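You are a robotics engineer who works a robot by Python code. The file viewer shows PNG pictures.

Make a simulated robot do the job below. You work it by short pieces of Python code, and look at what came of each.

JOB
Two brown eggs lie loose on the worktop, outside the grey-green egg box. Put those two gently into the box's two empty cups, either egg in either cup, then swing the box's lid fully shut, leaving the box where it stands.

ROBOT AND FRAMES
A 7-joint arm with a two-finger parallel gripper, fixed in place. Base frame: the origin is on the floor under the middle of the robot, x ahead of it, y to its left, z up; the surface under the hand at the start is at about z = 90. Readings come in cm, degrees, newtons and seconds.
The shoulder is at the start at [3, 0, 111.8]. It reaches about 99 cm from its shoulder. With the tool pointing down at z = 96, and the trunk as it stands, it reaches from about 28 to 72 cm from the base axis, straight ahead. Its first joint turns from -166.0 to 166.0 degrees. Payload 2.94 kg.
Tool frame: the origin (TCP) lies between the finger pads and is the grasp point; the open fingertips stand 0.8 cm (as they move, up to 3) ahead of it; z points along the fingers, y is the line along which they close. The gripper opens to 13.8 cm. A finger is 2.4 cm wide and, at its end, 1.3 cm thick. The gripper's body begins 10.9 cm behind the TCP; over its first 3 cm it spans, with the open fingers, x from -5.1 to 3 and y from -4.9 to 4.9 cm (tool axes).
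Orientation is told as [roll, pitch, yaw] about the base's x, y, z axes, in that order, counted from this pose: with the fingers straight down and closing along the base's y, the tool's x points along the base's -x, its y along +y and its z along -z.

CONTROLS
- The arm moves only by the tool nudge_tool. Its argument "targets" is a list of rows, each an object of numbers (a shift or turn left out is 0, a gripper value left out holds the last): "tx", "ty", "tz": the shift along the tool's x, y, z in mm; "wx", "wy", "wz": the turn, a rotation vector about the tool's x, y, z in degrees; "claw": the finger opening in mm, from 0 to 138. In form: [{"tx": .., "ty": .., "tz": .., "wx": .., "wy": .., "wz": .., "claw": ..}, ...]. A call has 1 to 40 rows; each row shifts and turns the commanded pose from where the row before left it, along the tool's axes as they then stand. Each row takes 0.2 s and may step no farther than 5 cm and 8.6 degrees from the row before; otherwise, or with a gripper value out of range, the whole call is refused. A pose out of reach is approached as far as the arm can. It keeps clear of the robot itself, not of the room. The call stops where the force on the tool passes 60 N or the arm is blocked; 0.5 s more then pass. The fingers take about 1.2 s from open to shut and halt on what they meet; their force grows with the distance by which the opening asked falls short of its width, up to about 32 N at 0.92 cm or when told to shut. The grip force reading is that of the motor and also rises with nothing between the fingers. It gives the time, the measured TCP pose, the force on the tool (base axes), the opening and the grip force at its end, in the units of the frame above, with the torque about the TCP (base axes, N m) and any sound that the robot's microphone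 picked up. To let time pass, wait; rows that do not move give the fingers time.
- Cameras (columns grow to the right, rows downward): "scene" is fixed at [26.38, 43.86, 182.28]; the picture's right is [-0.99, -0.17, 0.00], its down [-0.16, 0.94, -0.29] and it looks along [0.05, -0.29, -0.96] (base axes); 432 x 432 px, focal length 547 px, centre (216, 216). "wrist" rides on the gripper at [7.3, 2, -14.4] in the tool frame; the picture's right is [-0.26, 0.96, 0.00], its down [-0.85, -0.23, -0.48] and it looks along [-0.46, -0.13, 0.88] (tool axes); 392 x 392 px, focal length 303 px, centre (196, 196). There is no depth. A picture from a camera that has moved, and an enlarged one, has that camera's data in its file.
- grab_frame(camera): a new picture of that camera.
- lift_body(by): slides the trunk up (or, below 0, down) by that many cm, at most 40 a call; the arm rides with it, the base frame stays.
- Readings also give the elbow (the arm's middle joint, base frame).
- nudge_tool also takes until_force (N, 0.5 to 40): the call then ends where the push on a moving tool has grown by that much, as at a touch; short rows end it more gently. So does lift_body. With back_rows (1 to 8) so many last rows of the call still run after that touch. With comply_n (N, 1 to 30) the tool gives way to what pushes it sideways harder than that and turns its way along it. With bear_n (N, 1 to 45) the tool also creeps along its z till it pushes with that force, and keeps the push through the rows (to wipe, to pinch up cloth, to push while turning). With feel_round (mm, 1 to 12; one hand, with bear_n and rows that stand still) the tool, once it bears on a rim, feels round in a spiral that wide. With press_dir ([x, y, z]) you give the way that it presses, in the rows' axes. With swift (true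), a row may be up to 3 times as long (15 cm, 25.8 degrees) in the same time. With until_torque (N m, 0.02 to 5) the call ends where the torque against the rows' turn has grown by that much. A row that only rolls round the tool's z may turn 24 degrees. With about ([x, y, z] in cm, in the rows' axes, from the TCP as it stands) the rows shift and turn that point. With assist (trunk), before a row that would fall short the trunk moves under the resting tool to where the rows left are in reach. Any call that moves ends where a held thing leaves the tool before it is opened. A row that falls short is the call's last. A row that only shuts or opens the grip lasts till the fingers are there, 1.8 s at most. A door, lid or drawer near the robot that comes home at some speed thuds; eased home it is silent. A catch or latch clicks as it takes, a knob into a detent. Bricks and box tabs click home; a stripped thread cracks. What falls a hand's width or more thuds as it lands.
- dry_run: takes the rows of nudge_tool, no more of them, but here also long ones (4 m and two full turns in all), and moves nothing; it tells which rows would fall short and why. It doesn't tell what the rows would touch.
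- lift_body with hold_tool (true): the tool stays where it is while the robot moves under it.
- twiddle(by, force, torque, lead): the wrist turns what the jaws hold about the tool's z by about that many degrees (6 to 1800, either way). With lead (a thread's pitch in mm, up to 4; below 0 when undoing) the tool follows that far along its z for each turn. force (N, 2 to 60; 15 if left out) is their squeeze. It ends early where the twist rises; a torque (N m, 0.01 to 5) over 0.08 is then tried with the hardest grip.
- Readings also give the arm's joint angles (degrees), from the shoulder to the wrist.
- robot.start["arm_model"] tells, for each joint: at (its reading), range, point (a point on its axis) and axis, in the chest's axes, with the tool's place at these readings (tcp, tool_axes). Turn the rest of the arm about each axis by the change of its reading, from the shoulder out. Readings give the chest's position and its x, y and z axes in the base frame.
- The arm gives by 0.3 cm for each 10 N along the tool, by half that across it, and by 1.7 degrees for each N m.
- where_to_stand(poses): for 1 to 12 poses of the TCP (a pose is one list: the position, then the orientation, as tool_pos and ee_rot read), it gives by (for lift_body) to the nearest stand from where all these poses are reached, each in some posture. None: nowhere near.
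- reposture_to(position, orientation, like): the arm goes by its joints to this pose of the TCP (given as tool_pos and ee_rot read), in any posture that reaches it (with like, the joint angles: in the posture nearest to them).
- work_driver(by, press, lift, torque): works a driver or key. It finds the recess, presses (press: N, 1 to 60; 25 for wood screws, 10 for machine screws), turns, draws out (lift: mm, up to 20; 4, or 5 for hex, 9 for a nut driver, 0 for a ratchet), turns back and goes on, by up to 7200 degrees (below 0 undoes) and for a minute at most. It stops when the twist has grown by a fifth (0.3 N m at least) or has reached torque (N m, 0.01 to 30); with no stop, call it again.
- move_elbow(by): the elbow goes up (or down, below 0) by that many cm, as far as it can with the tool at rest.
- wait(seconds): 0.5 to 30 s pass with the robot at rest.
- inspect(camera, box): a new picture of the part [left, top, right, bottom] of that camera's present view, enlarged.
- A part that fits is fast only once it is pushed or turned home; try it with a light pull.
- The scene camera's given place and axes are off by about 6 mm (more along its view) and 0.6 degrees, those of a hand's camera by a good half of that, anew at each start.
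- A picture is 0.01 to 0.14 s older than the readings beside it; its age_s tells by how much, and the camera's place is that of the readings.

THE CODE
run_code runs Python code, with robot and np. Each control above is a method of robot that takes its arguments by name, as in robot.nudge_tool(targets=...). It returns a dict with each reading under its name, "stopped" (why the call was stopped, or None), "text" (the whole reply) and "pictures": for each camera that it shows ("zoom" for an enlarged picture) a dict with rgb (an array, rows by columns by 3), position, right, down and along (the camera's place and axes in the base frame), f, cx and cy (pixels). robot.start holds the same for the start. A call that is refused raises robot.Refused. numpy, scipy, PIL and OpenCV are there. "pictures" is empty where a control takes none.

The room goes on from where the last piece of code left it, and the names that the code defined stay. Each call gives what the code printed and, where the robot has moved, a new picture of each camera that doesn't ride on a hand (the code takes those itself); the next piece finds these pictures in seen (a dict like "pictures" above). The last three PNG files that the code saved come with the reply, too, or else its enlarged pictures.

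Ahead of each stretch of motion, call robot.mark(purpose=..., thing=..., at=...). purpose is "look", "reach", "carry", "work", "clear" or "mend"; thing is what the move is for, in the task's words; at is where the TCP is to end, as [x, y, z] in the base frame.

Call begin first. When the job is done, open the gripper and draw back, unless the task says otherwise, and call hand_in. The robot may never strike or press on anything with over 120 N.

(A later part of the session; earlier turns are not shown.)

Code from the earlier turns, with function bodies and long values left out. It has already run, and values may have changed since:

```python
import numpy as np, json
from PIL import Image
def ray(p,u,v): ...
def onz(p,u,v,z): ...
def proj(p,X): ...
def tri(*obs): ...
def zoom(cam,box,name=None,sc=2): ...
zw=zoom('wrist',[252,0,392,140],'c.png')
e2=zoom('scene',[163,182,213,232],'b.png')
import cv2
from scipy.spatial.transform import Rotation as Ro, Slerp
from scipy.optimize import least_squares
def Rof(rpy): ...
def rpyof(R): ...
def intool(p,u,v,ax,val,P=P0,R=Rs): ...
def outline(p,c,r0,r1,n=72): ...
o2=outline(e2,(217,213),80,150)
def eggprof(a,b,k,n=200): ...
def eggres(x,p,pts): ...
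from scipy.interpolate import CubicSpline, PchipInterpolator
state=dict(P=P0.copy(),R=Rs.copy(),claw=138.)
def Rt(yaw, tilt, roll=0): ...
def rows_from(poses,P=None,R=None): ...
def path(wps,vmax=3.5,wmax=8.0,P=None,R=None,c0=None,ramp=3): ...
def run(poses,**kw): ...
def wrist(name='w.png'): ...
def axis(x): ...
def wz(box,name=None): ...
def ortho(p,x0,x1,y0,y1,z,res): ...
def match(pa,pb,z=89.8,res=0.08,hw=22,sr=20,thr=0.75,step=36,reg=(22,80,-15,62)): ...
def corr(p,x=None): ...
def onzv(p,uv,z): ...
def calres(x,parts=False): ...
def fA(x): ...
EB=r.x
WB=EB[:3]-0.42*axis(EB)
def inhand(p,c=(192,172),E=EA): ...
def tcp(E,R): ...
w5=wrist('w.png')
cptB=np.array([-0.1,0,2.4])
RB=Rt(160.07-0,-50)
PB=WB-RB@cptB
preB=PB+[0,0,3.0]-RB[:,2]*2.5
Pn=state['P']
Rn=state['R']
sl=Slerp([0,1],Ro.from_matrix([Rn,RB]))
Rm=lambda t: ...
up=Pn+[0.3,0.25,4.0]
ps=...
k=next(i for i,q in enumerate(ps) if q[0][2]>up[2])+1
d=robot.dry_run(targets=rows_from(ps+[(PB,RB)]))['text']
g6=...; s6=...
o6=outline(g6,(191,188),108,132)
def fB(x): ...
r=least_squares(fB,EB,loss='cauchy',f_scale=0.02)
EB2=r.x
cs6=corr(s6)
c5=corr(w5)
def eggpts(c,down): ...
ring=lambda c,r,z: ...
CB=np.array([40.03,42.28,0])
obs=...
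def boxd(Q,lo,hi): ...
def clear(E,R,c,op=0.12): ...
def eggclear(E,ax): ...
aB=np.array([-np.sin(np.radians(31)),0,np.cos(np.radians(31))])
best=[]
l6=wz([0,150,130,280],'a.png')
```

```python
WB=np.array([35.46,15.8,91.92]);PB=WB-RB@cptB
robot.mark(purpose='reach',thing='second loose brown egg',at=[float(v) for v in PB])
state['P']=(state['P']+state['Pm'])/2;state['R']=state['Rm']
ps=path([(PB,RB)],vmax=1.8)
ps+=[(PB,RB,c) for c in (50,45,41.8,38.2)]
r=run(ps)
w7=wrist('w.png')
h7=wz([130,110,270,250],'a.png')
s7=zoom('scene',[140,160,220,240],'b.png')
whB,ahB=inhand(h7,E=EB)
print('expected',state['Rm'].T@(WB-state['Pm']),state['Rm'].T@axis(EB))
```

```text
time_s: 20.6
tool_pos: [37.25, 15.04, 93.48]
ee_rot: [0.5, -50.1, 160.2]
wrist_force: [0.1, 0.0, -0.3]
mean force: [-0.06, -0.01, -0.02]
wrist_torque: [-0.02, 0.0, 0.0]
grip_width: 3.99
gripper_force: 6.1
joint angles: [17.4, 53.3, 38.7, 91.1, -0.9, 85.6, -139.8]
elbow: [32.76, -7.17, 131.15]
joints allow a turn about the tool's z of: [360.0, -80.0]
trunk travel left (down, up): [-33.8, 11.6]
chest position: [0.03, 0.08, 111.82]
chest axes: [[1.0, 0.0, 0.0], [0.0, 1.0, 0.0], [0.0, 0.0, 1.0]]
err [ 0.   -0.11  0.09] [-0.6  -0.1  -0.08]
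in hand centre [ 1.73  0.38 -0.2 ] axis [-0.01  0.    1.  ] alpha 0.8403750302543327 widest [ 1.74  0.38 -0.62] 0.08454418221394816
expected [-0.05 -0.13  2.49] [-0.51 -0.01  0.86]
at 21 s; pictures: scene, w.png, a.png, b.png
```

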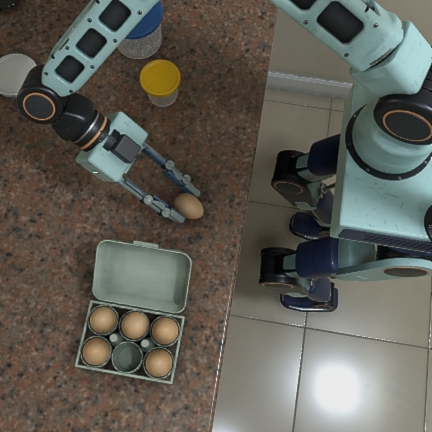

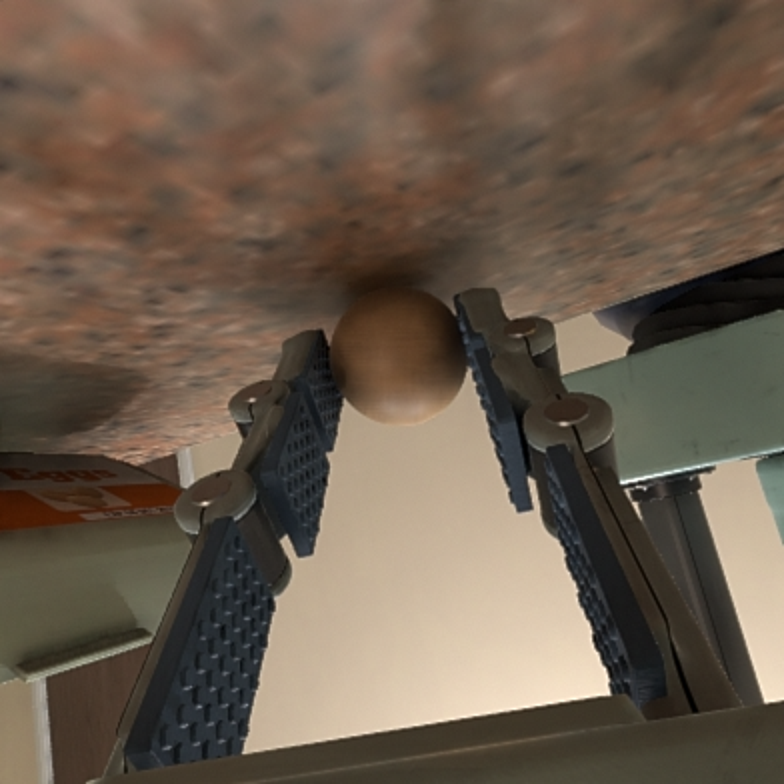

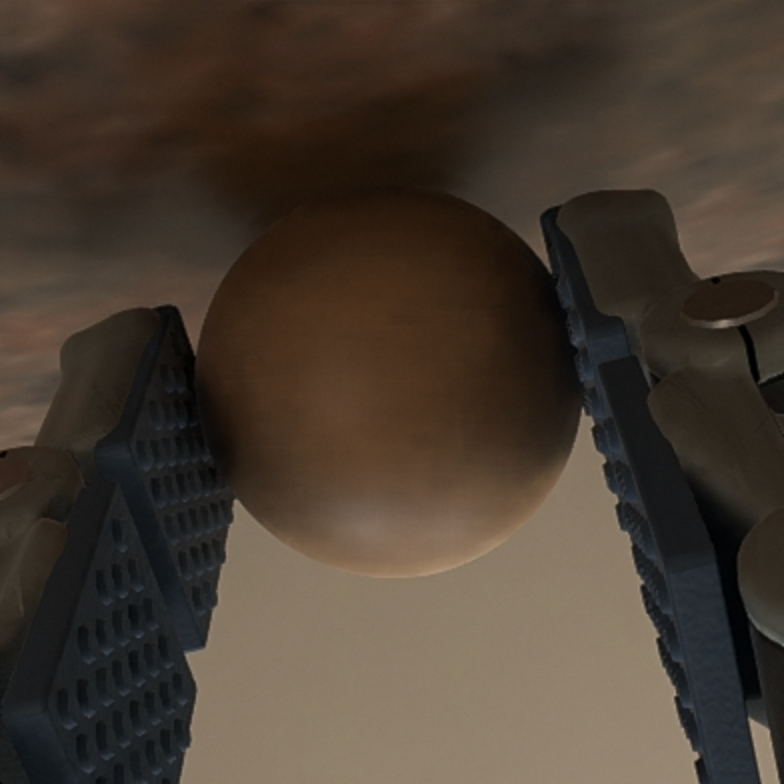

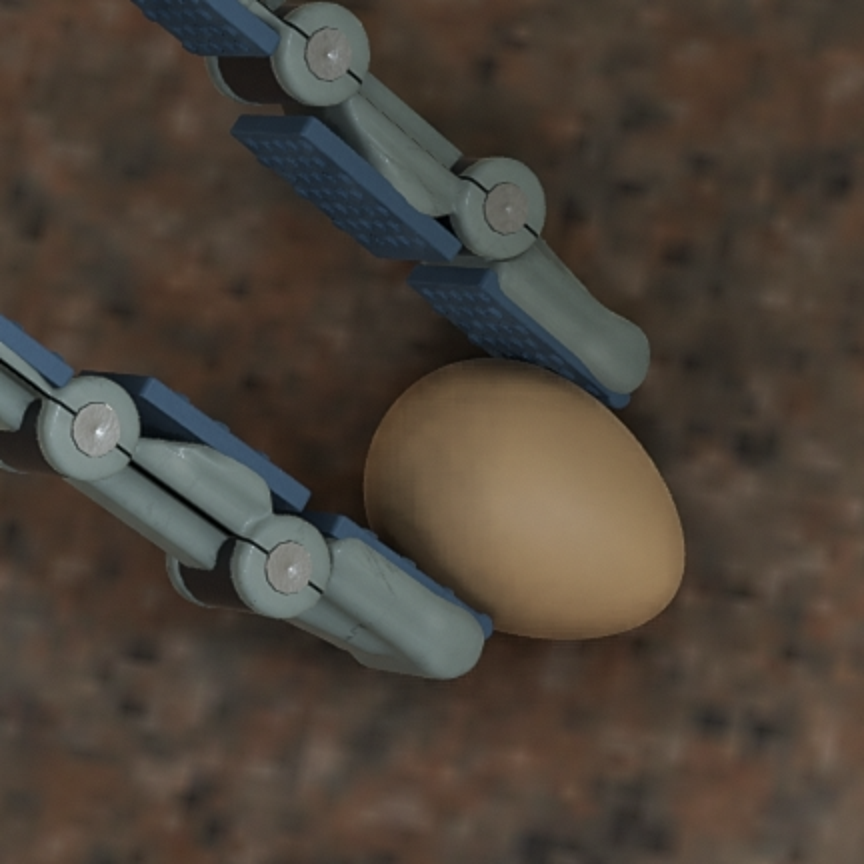

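```python
print(intool(corr(h7),390/2,382/2,2,2.45,h7['P'],h7['R']))
wh=np.array([-0.1,0.08,2.45])
Rq=Rt(166,25,8)
sl=Slerp([0,1],Ro.from_matrix([RB,Rq]));Rm=lambda t:sl(t).as_matrix()
EQ=CB+[0.05,0.25,94.7]
print(clear(EQ,Rq,wh),eggclear(EQ,Rq@aB),Rq@aB)
wps=[tcp(WB+[0,0.2,5],Rm(0.12)),tcp([36.5,21.5,103.8],Rm(0.45)),tcp([39.3,37.5,103.8],Rm(0.88)),tcp(EQ+[0,0.1,4],Rq)]
ps=path(wps,vmax=3.0,wmax=7)
d=robot.dry_run(targets=rows_from(ps+[tcp(EQ,Rq)]))['text'];print(len(ps),d)
if d.startswith('every row'):
    robot.mark(purpose='carry',thing='second brown egg to the last empty cup',at=[float(v) for v in tcp(EQ,Rq)[0]])
    r=run(ps)
    w8=wrist('w.png')
    h8=wz([130,110,270,250],'a.png')
    s8=zoom('scene',[55,270,195,410],'b.png')
```

```text
[-0.18 -0.07  2.45]
{'eA': np.float64(0.13328646183298345), 'oth': np.float64(1.6898073895767853), 'post': np.float64(0.2393908361506183), 'rim': np.float64(0.14826066080350953)} 0.38353432904214624 [-0.13 -0.11 -0.98]
17 every row is in reach
time_s: 24.5
tool_pos: [39.18, 43.2, 100.93]
ee_rot: [9.0, 24.6, 170.1]
wrist_force: [0.1, 0.6, -1.0]
wrist_torque: [0.04, 0.0, 0.0]
grip_width: 4.05
gripper_force: 5.5
joint angles: [-39.4, 39.4, 34.9, 84.1, -49.2, 74.8, -80.3]
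elbow: [20.98, 17.47, 137.7]
joints allow a turn about the tool's z of: [320.0, -100.0]
trunk travel left (down, up): [-33.8, 11.6]
chest position: [0.02, 0.08, 111.82]
chest axes: [[1.0, 0.0, 0.0001], [0.0, 1.0, 0.0], [-0.0001, 0.0, 1.0]]
err [-0.08 -0.04  0.  ] [-0.02 -0.08 -0.37]
at 24 s; pictures: scene, w.png, a.png, b.png
```

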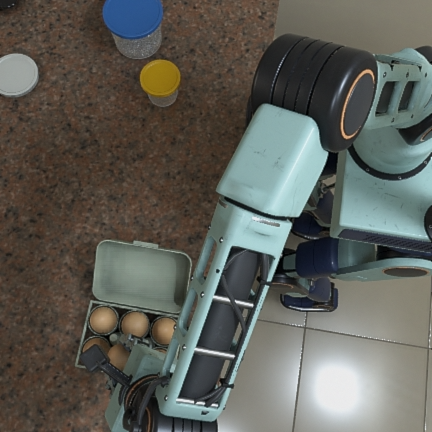

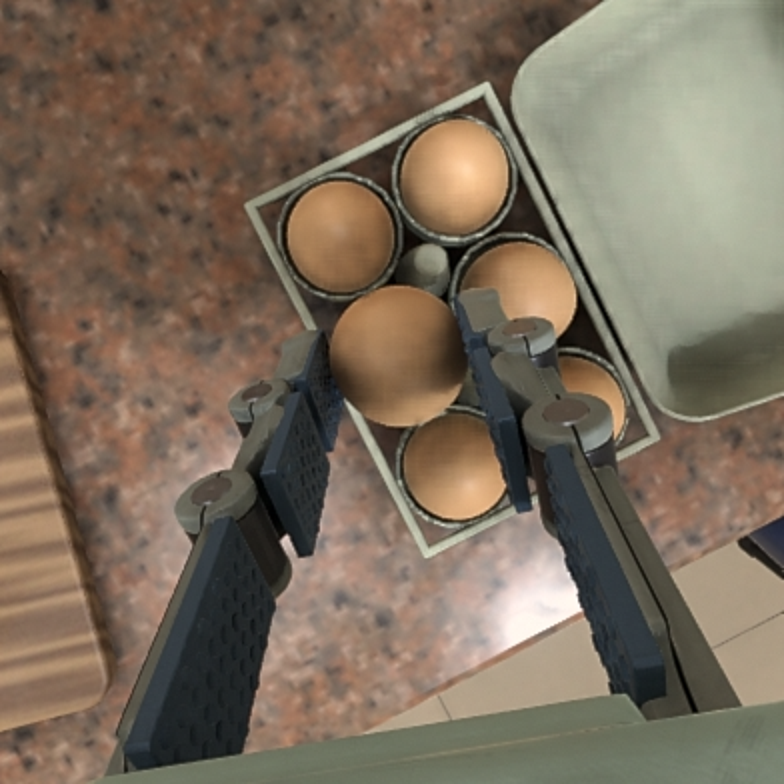

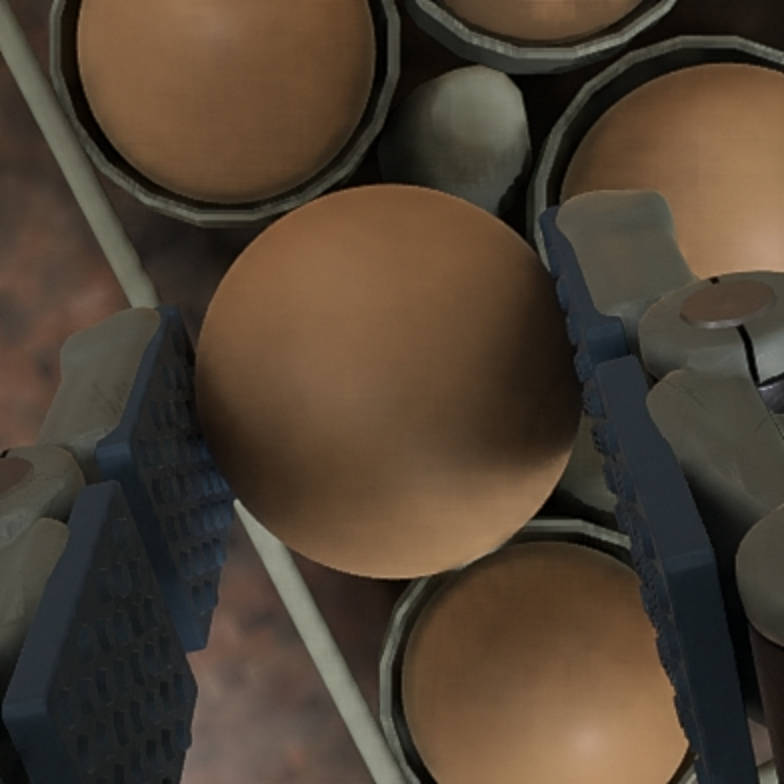

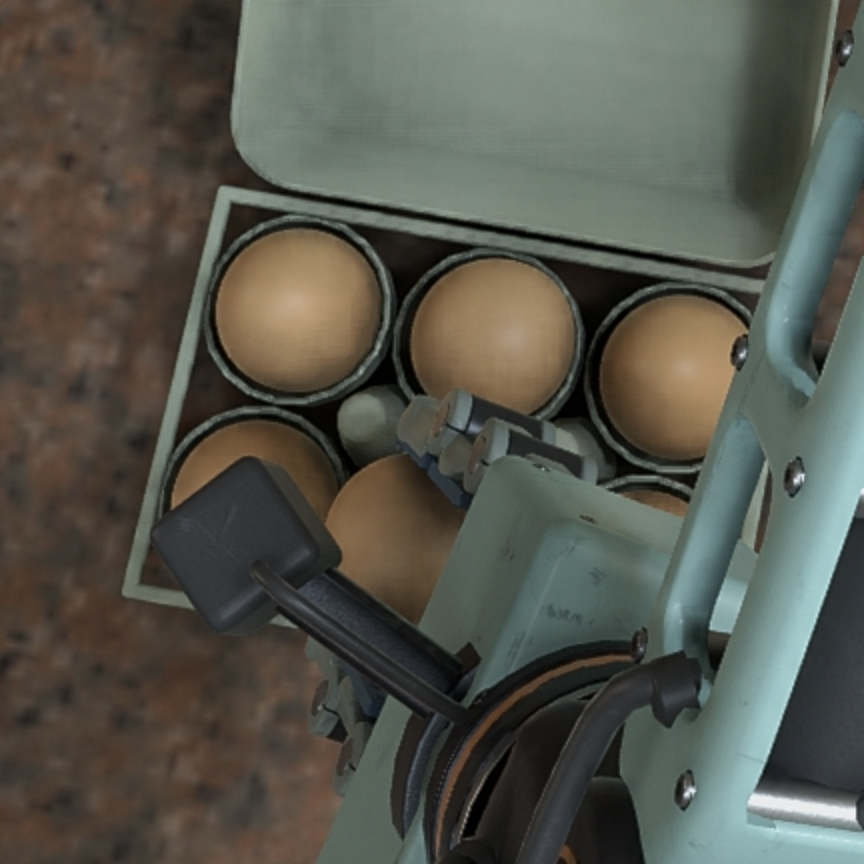

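```python
c8=corr(w8)
cs=[onz(c8,u/2,v/2,93.15) for u,v in((489,82),(661,438),(426,558),(244,206))]
print(np.array(cs),np.mean(cs,0))
print([onz(c8,u/2,v/2,93.15) for u,v in((455,180),(340,237),(454,467),(519,297))])
print('egg',onz(corr(h8),390/2,381/2,98.7),state['Pm']+state['Rm']@wh,onz(corr(s8),411/2,538/2,98.7))
```

```text
[[47.74 34.61 93.15]
 [32.17 34.73 93.15]
 [32.23 45.3  93.15]
 [47.79 45.27 93.15]] [39.98 39.98 93.15]
[array([44.99, 37.5 , 93.15]), array([45.06, 42.51, 93.15]), array([34.97, 42.64, 93.15]), array([39.79, 37.3 , 93.15])]
egg [39.89 42.81 98.7 ] [40.   42.59 98.7 ] [40.01 42.54 98.7 ]
at 24 s; pictures: none, as the robot has not moved
```

```python
tg=tcp([40.1,42.58,94.7],Rq)
robot.mark(purpose='carry',thing='second brown egg to the last empty cup',at=[float(v) for v in tg[0]])
r=run(path([tg],vmax=0.45,ramp=2),until_force=3)
w9=wrist('w.png')
h9=wz([120,100,280,260],'a.png')
print(state['Pm']+state['Rm']@wh)
```

```text
time_s: 27.0
tool_pos: [39.19, 43.1, 96.75]
ee_rot: [8.8, 24.5, 170.1]
wrist_force: [0.2, -0.4, 0.9]
wrist_torque: [-0.01, 0.0, -0.02]
grip_width: 4.05
gripper_force: 5.2
joint angles: [-40.0, 42.0, 33.4, 86.5, -51.2, 70.8, -77.2]
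elbow: [21.76, 18.29, 136.67]
joints allow a turn about the tool's z of: [320.0, -100.0]
trunk travel left (down, up): [-33.8, 11.6]
chest position: [0.03, 0.07, 111.83]
chest axes: [[1.0, 0.0, 0.0001], [0.0, 1.0, 0.0001], [-0.0001, -0.0001, 1.0]]
err [-0.09 -0.09 -0.18] [ 0.18 -0.18 -0.38]
[40.01 42.5  94.52]
at 27 s; pictures: scene, w.png, a.png
```

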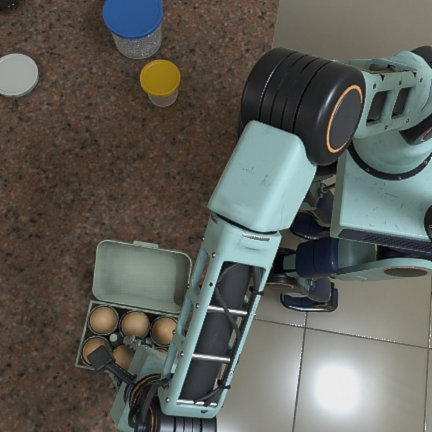

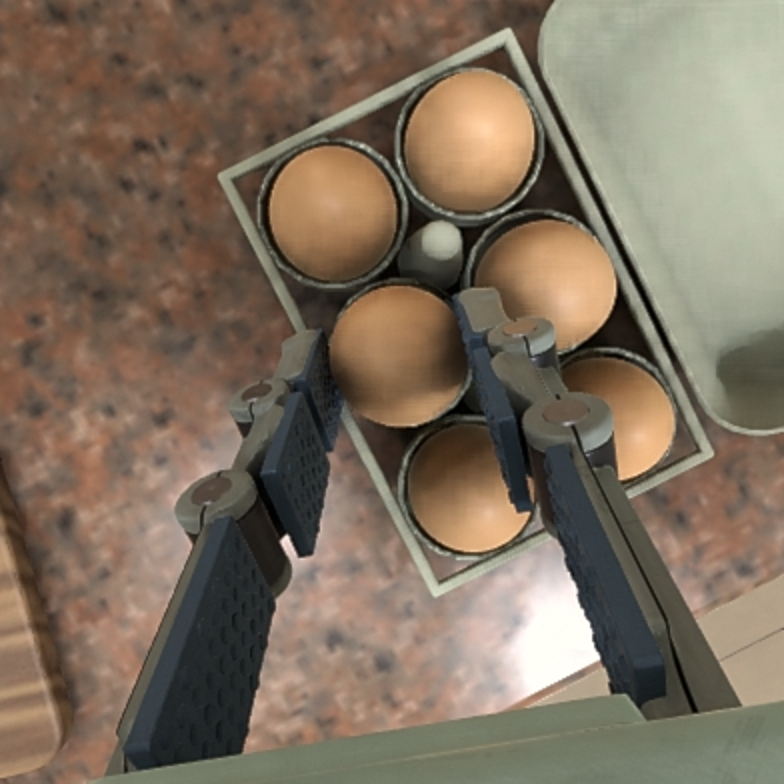

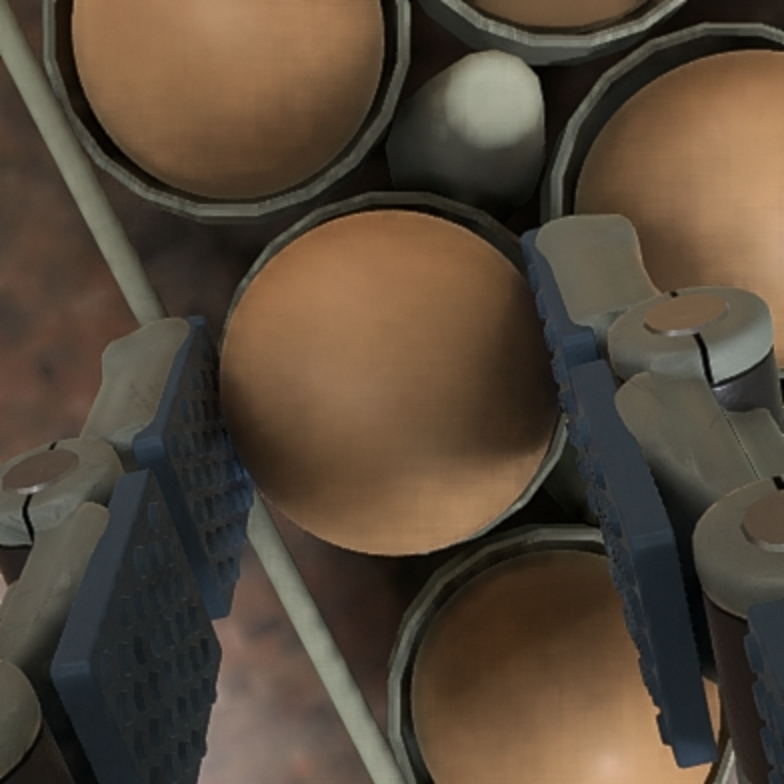

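```python
robot.mark(purpose='clear',thing='second brown egg',at=[float(v) for v in state['P']])
r=run([(state['P'],state['R'],c) for c in (41.4,45)])
w10=wrist('w.png')
h10=wz([120,100,280,260],'a.png')
```

```text
time_s: 28.0
tool_pos: [39.17, 43.06, 96.72]
ee_rot: [8.8, 24.5, 170.0]
wrist_force: [-0.4, -0.8, 1.4]
mean force: [-0.01, 0.01, 1.58]
wrist_torque: [0.03, -0.01, -0.03]
grip_width: 4.44
gripper_force: 0.0
joint angles: [-40.0, 41.9, 33.4, 86.7, -51.2, 70.6, -77.1]
elbow: [21.76, 18.29, 136.67]
joints allow a turn about the tool's z of: [320.0, -100.0]
trunk travel left (down, up): [-33.8, 11.6]
chest position: [0.02, 0.07, 111.82]
chest axes: [[1.0, 0.0, 0.0001], [0.0, 1.0, 0.0001], [-0.0001, -0.0001, 1.0]]
err [-0.11 -0.13 -0.21] [ 0.13 -0.2  -0.29]
at 28 s; pictures: scene, w.png, a.png
```

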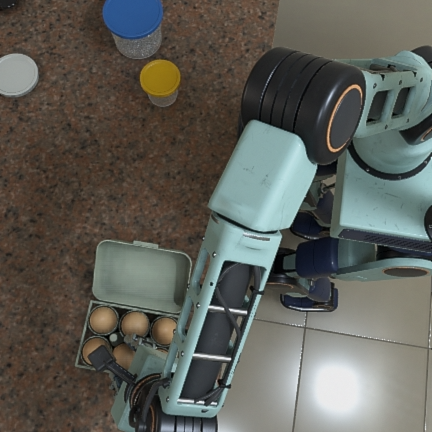

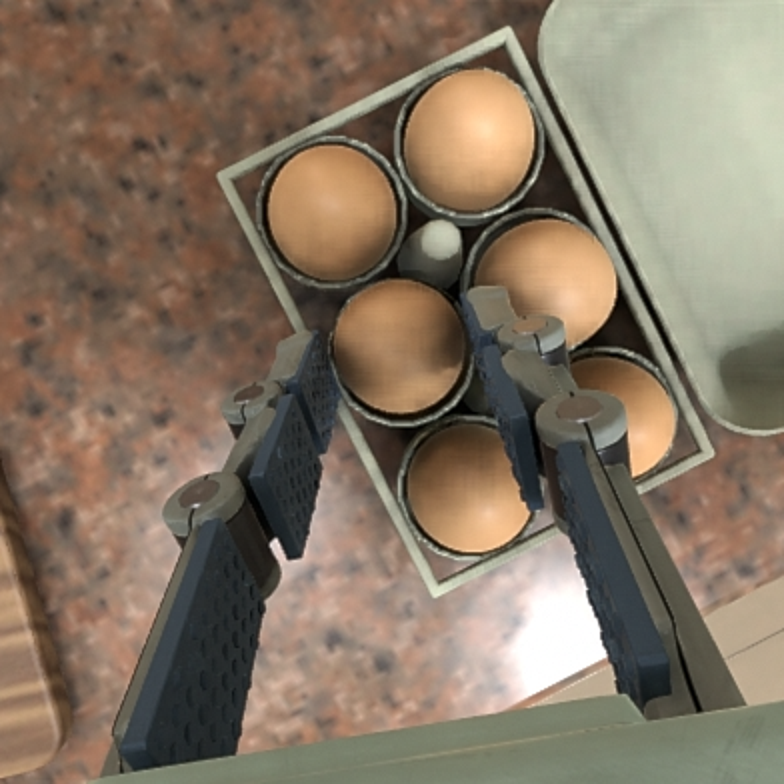

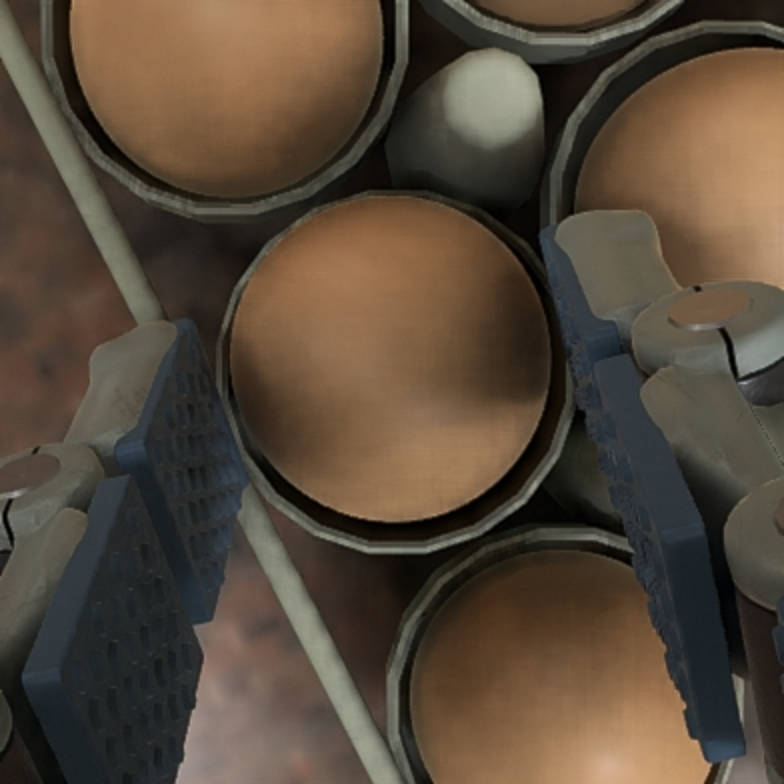

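```python
HY,HZ=34.42,93.3
def lidpt(x,u,v,th):
    t=np.radians(th);return np.array([x,HY+u*np.cos(t)-v*np.sin(t),HZ+u*np.sin(t)+v*np.cos(t)])
def rrect(hx,u0,u1,rc,n=8):
    pts=[]
    for cx,cu,a0 in((hx-rc,u1-rc,0),(-hx+rc,u1-rc,90),(-hx+rc,u0+rc,180),(hx-rc,u0+rc,270)):
        for a in np.radians(np.linspace(a0,a0+90,n)): pts.append((40.0+cx+rc*np.cos(a),cu+rc*np.sin(a)))
    return pts+[pts[0]]
def overlay(p,th,name,D=3.7,ins=0.4):
    c=corr(p);h=p['rgb'].shape[0];im=np.array(Image.fromarray(p['rgb']).resize((2*h,2*h),Image.BICUBIC))
    for pts,v,col in((rrect(7.78,0.12,10.65,1.8),0,(255,0,0)),(rrect(7.78-ins,0.12+ins,10.65-ins,1.6),D,(0,255,255)),([(38,10.65),(38,11.15),(42,11.15),(42,10.65)],0.0,(255,255,0))):
        X=np.array([lidpt(x,u,v,th) for x,u in pts]);X=np.vstack([np.linspace(a,b,max(2,int(np.linalg.norm(a-b)*4))) for a,b in zip(X[:-1],X[1:])])
        for x in X:
            if (x-c['position'])@c['along']>1:
                q=proj(c,x)*2;cv2.circle(im,(int(q[0]),int(q[1])),1,col,-1)
    Image.fromarray(im).save(name)
overlay(w5,150,'a.png');overlay(w7,150,'b.png')
s10=zoom('scene',[70,215,210,355]);overlay(s10,150,'c.png')
print('board',onz(c8,0,135,91),onz(c8,53,340,92))
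```

```text
board [50.74 55.73 91.  ] [33.48 59.54 92.  ]
at 28 s; pictures: a.png, b.png, c.png
```

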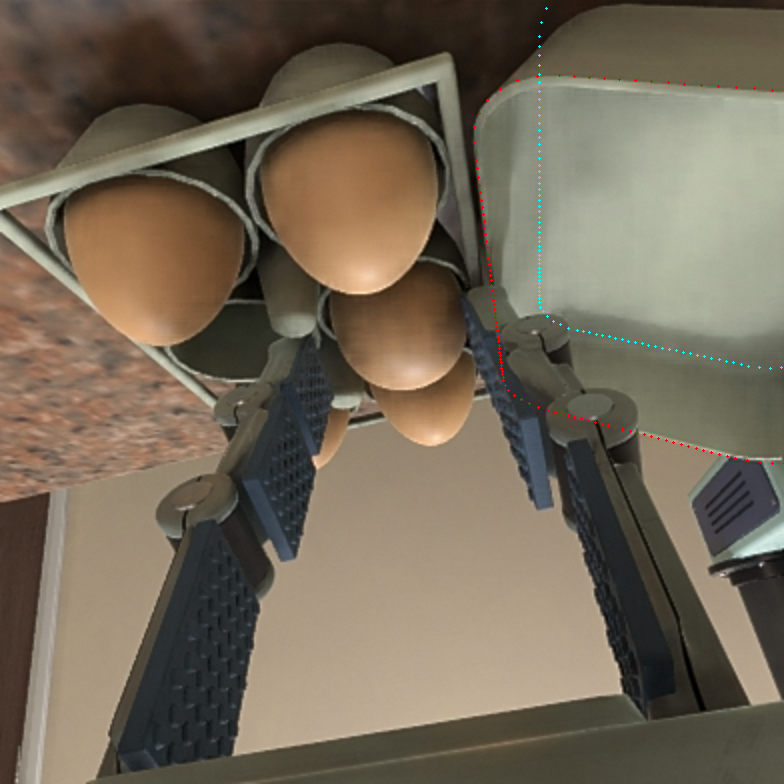

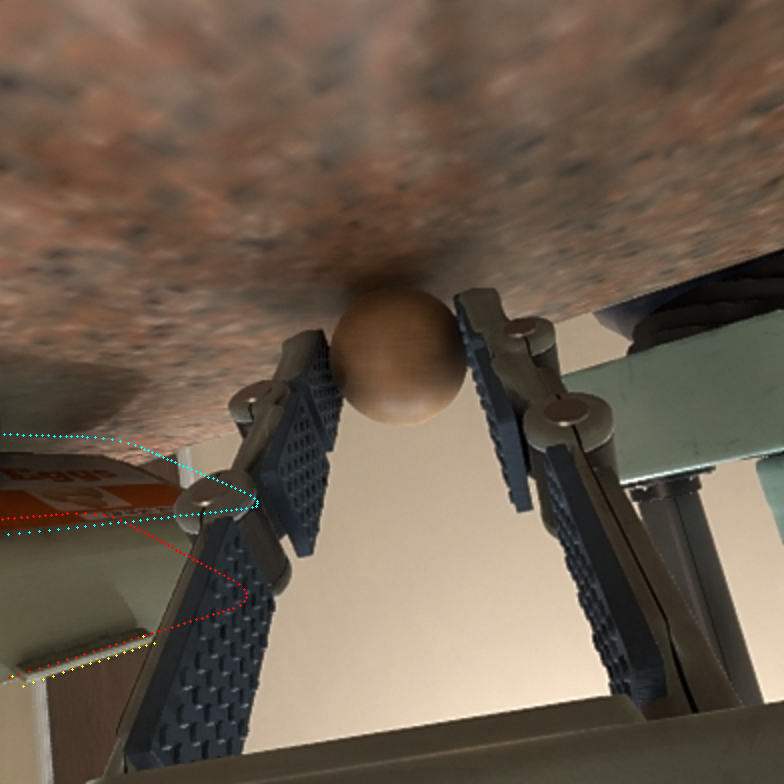

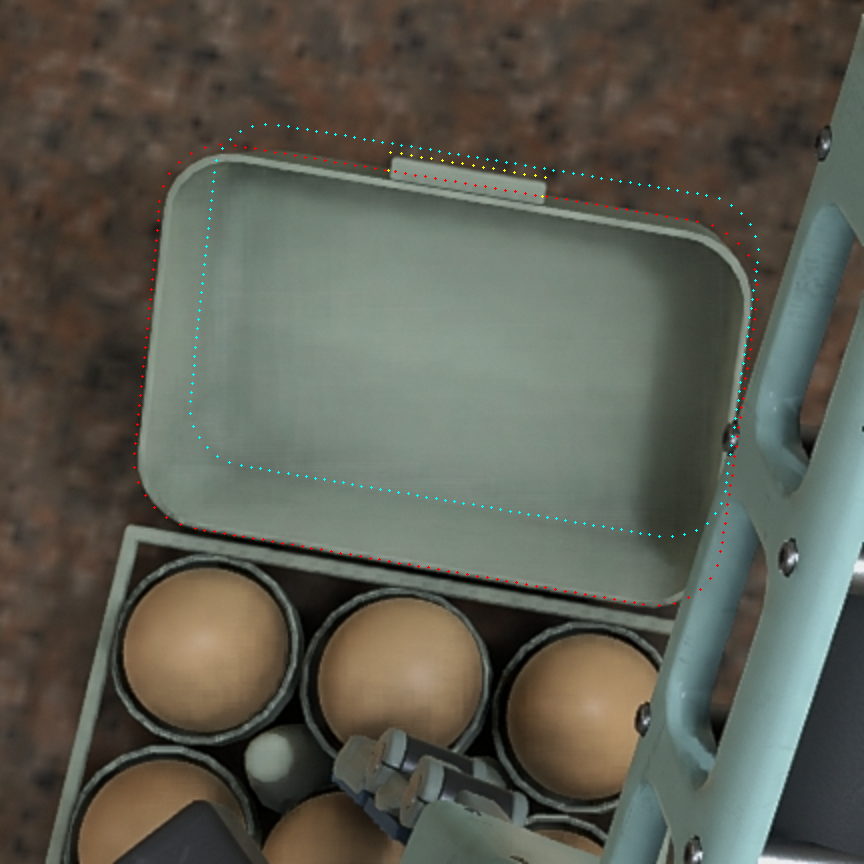

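```python
def lineyz(*obs):
    A=[];b=[]
    for p,u,v in obs:
        o,d=ray(corr(p),u/2,v/2);n=np.array([-d[2],d[1]]);n/=np.linalg.norm(n);A.append(n);b.append(n@o[1:])
    X=np.linalg.lstsq(np.array(A),np.array(b),rcond=None)[0];t=np.radians(150);q=X-[HY,HZ]
    return X,'uv',np.array([q@[np.cos(t),np.sin(t)],q@[-np.sin(t),np.cos(t)]]),np.array(A)@X-b
print('front rim',lineyz((s10,600,214),(l6,60,610),(w7,5,681)))
print('tab tip',lineyz((s10,470,170),(l6,330,565),(w7,80,652)))
print('rear rim',lineyz((s10,420,563),(w5,479,200),(w10,640,260)))
print('top front edge',lineyz((l6,300,250),(w7,80,524),(s10,640,212)))
print('top rear edge',lineyz((l6,200,166),(w7,30,455)))
print('frame rear outer',lineyz((s10,420,574),(w5,467,180),(w10,612,240)))
def overlay(p,th,name,D=3.4,ins=1.0):
    c=corr(p);h=p['rgb'].shape[0];im=np.array(Image.fromarray(p['rgb']).resize((2*h,2*h),Image.BICUBIC))
    for pts,v,col in((rrect(7.65,0.15,10.4,1.9),0,(255,0,0)),(rrect(7.65-ins,0.15+ins,10.4-ins,1.5),D,(0,255,255)),([(38,10.4),(38,11.0),(42,11.0),(42,10.4)],0.0,(255,255,0))):
        X=np.array([lidpt(x,u,v,th) for x,u in pts]);X=np.vstack([np.linspace(a,b,max(2,int(np.linalg.norm(a-b)*4))) for a,b in zip(X[:-1],X[1:])])
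        for x in X:
            if (x-c['position'])@c['along']>1:
                q=proj(c,x)*2;cv2.circle(im,(int(q[0]),int(q[1])),1,col,-1)
    Image.fromarray(im).save(name)
overlay(zw,150,'a.png');overlay(w7,150,'b.png');overlay(l6,150,'c.png')
```

```text
front rim (array([25.42, 98.67]), 'uv', array([10.48, -0.14]), array([-0.01,  0.02, -0.02]))
tab tip (array([24.79, 98.46]), 'uv', array([10.92,  0.35]), array([-0.01,  0.03, -0.03]))
rear rim (array([34.36, 93.87]), 'uv', array([ 0.34, -0.46]), array([ 0.08, -0.08,  0.  ]))
top front edge (array([24.38, 95.04]), 'uv', array([9.56, 3.51]), array([ 0.02, -0.02, -0.  ]))
top rear edge (array([30.42, 91.59]), 'uv', array([2.61, 3.48]), array([-0.,  0.]))
frame rear outer (array([34.52, 93.07]), 'uv', array([-0.2 ,  0.15]), array([ 0.05, -0.05, -0.  ]))
at 28 s; pictures: a.png, b.png, c.png
```

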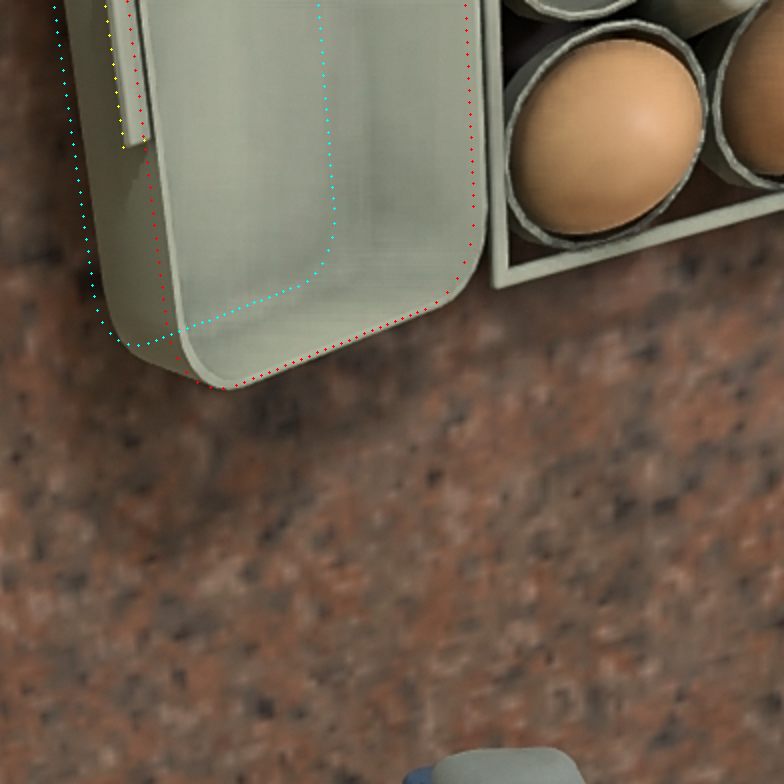

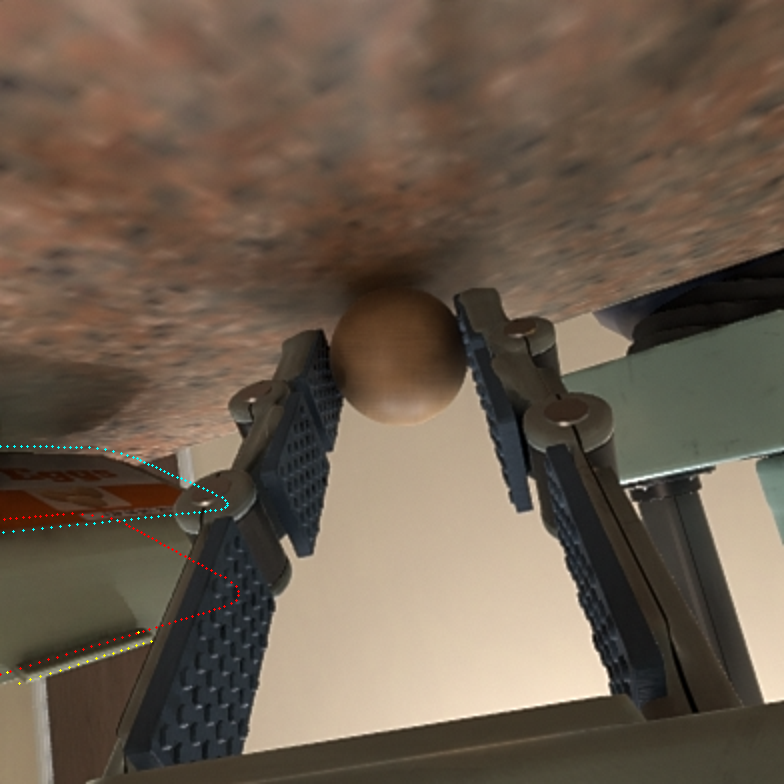

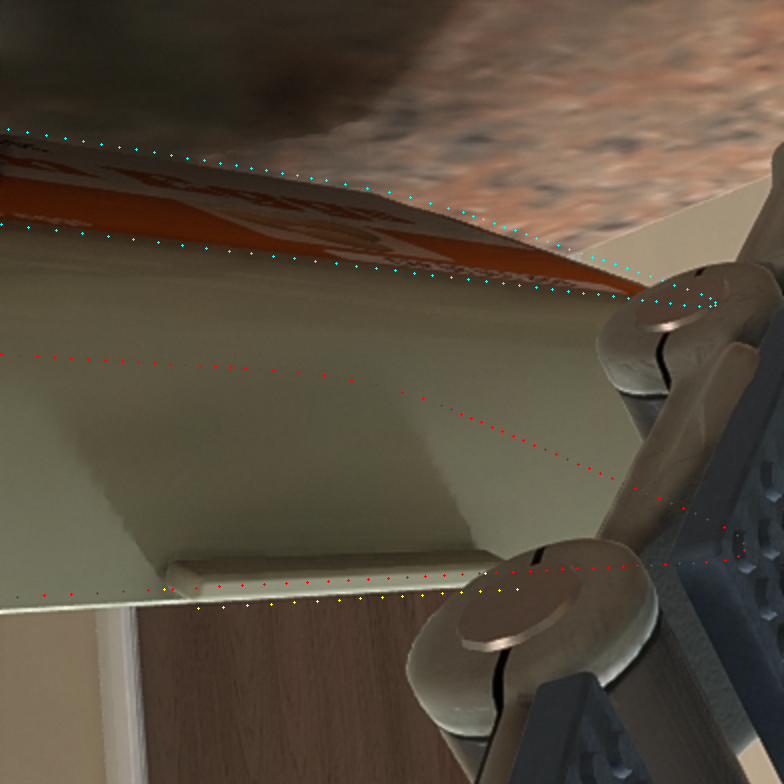

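```python
HY,HZ=34.48,93.33
def tipz(w): return np.interp(w,[0,4,6,8,10,12,13.8],[2.9,3.03,3.0,2.8,2.4,1.7,0.8])
def cage(th,phi,lean=0,gap=0.8,hook=1.0,vB=3.55,x=40.0,wmin=0):
    de=np.radians(phi-th);h=np.array([np.cos(de),np.sin(de)]);n=np.array([-np.sin(de),np.cos(de)])
    T=np.array([11,0.1]);Rm_=np.array([10.5,-0.1]);E=np.array([9.6,vB])
    sh=min(T@h-hook,E@h-1.6)
    nF=min(T@n,Rm_@n)-gap
    nB=E@n if de<0 else (vB-sh*h[1])/n[1]
    nF=min(nF,nB-wmin)
    w=nB-nF;M=sh*h+(nB+nF)/2*n
    R=Rt(180,lean,90-phi)
    Mw=lidpt(x,M[0],M[1],th)
    return (Mw-R@np.array([-1.2*np.tanh(lean/10),0,tipz(w)]),R,w*10)
phi_of=PchipInterpolator([0,30,62,110,150],[58,70,87,114,135])
for ln in (0,10,18):
    sw=[cage(t,float(phi_of(t)),ln*min(1,(150-t)/130),wmin=4.8) for t in np.arange(150,-1,-10)]
    st=cage(150,135,0,vB=4.3,wmin=5.8);pre=(st[0]-st[1][:,2]*5,st[1])
    seq=[(state['P']+[0,0,6],state['R']),(np.array([40,26,106.]),Rt(178,5,-30)),pre,st[:2]]+[q[:2] for q in sw]
    print(ln,robot.dry_run(targets=rows_from(seq))['text'])
for t,q in zip(np.arange(150,-1,-10),sw): print(t,q[0],round(q[2]))
print(st,pre)
```

```text
0 every row is in reach
10 every row is in reach
18 every row is in reach
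150 [40.   25.09 97.76] 48
140 [40.09 25.77 99.41] 48
130 [ 40.18  26.75 100.94] 48
120 [ 40.25  27.99 102.3 ] 48
110 [ 40.31  29.36 103.4 ] 48
100 [ 40.35  30.9  104.26] 48
90 [ 40.37  32.64 104.86] 49
80 [ 40.38  34.48 105.16] 50
70 [ 40.37  36.34 105.16] 52
60 [ 40.34  38.18 104.84] 53
50 [ 40.31  39.94 104.22] 54
40 [ 40.26  41.43 103.12] 57
30 [ 40.22  42.57 101.74] 61
20 [ 40.18  43.32 100.19] 68
10 [40.2  43.63 98.57] 76
0 [40.27 43.36 96.93] 89
(array([40.  , 25.07, 97.45]), array([[ 1.  , -0.  ,  0.  ],
       [-0.  , -0.71,  0.71],
       [ 0.  , -0.71, -0.71]]), np.float64(58.0)) (array([ 40.  ,  21.54, 100.98]), array([[ 1.  , -0.  ,  0.  ],
       [-0.  , -0.71,  0.71],
       [ 0.  , -0.71, -0.71]]))
at 28 s; pictures: scene
```

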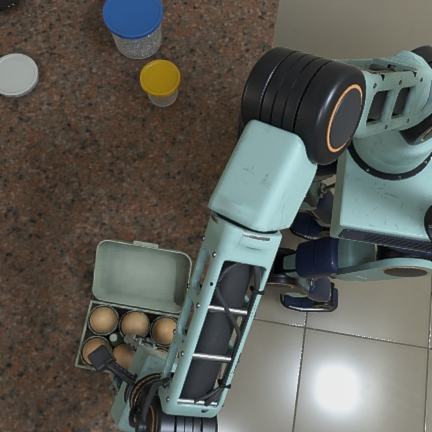

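```python
st=cage(150,135,0,vB=4.2,wmin=5.6)
Pn,Rn=state['P'],state['R']
sl=Slerp([0,1],Ro.from_matrix([Rn,st[1]]));Rm=lambda t:sl(t).as_matrix()
ps=path([(Pn+[-0.3,0.3,4],Rn,45),(np.array([39.6,36,106]),Rm(0.35),50),(np.array([40,25.5,106]),Rm(0.85),56),(np.array([40,21.8,101.3]),st[1],56),(st[0],st[1],56)],vmax=2.4)
def lidcloud(th):
    prof=np.array([(0.1,-0.1),(1,3.55),(9.6,3.55),(10.4,0.45),(11,0.45),(11,0.1),(10.5,-0.1)])
    pr=np.vstack([np.linspace(a,b,12) for a,b in zip(prof[:-1],prof[1:])])
    return np.array([lidpt(x,u,v,th) for x in np.arange(33,47.1,0.5) for u,v in pr])
def fclear(P,R,w,X):
    Q=(X-P)@R;Q[:,1]=abs(Q[:,1]);h=w/20
    return min(boxd(Q,[-1.2,h,-0.3],[1.2,h+1.3,3.05]).min(),boxd(Q,[-1.3,h,-7],[1.3,h+2.5,0.3]).min())
X=lidcloud(150);cl=[fclear(*q,X) for q in ps];print(np.array(cl))
d=robot.dry_run(targets=rows_from(ps))['text'];print(len(ps),d)
if min(cl)>0.35 and d.startswith('every row'):
    robot.mark(purpose='reach',thing="egg box's lid",at=[float(v) for v in st[0]])
    r=run(ps)
    w11=wrist('w.png');overlay(w11,150,'w.png')
    s11=zoom('scene',[40,205,230,395],'b.png')
```

```text
[5.12 5.76 6.94 7.78 8.13 8.48 8.52 6.63 4.85 3.3  2.46 2.5  2.26 2.57
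 1.51 0.97 0.77 0.63]
18 every row is in reach
time_s: 32.1
tool_pos: [39.89, 24.97, 97.46]
ee_rot: [-45.0, -0.2, -179.4]
wrist_force: [0.5, -0.2, 0.2]
wrist_torque: [-0.01, -0.01, 0.01]
grip_width: 5.55
gripper_force: 0.0
joint angles: [50.7, 50.0, 75.2, 126.6, -9.1, 25.3, -160.7]
elbow: [23.35, -19.81, 134.2]
joints allow a turn about the tool's z of: [360.0, -60.0]
trunk travel left (down, up): [-33.8, 11.6]
chest position: [0.02, 0.08, 111.83]
chest axes: [[1.0, 0.0, 0.0001], [0.0, 1.0, 0.0], [-0.0001, 0.0, 1.0]]
err [-0.11 -0.08 -0.01] [-0.   -0.57 -0.28]
at 32 s; pictures: scene, w.png, b.png
```

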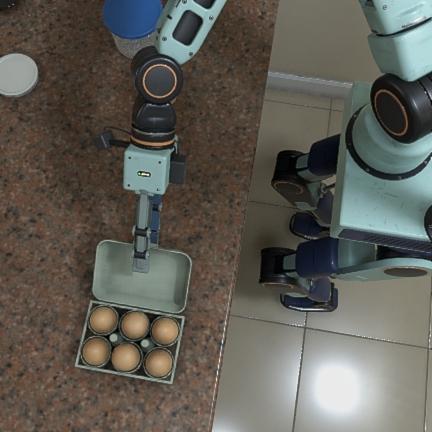

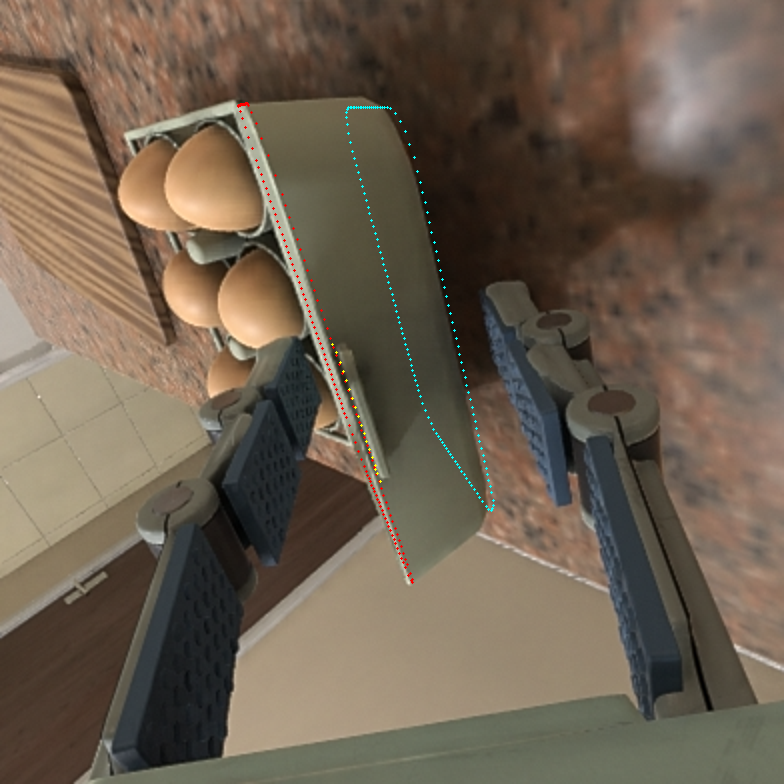

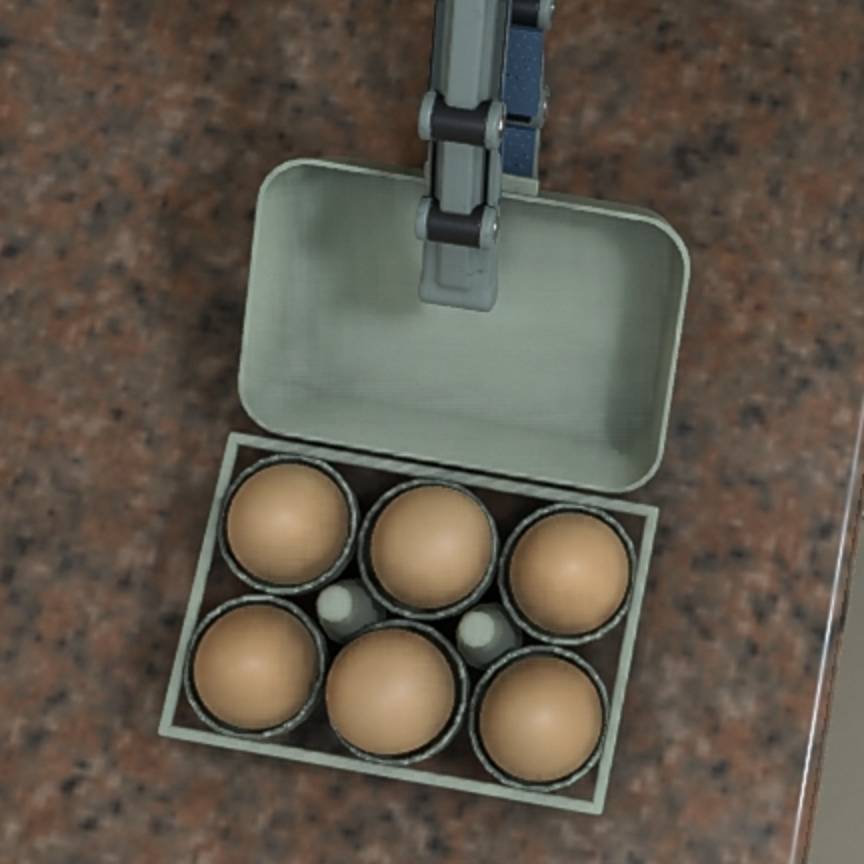

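```python
ths=[150,147,143,138,132,126,120,114,108,102,97,93,90]
sw=[cage(t,float(phi_of(t)),0,wmin=5.55)[:2] for t in ths]
d=robot.dry_run(targets=rows_from(sw+[cage(t,float(phi_of(t)),0,wmin=5.55)[:2] for t in range(80,-1,-10)]))['text'];print(d)
if d.startswith('every row'):
    robot.mark(purpose='work',thing="egg box's lid",at=[float(v) for v in sw[-1][0]])
    r=run(sw)
    w12=wrist('w.png');overlay(w12,90,'w.png')
    s12=zoom('scene',[40,205,230,395]);overlay(s12,90,'b.png')
```

```text
every row is in reach
time_s: 35.2
tool_pos: [39.97, 32.94, 104.95]
ee_rot: [-12.7, -0.3, -179.6]
wrist_force: [0.2, -0.2, -0.6]
wrist_torque: [0.01, 0.01, 0.01]
grip_width: 5.55
gripper_force: 0.0
joint angles: [10.9, 27.4, 60.7, 102.4, -17.6, 55.4, -126.3]
elbow: [21.4, -0.58, 142.86]
joints allow a turn about the tool's z of: [330.0, -80.0]
trunk travel left (down, up): [-33.8, 11.6]
chest position: [0.02, 0.06, 111.84]
chest axes: [[1.0, 0.0, 0.0001], [0.0, 1.0, 0.0002], [-0.0001, -0.0002, 1.0]]
err [-0.03 -0.03  0.11] [-0.1  -0.38 -0.32]
at 35 s; pictures: scene, w.png, b.png
```

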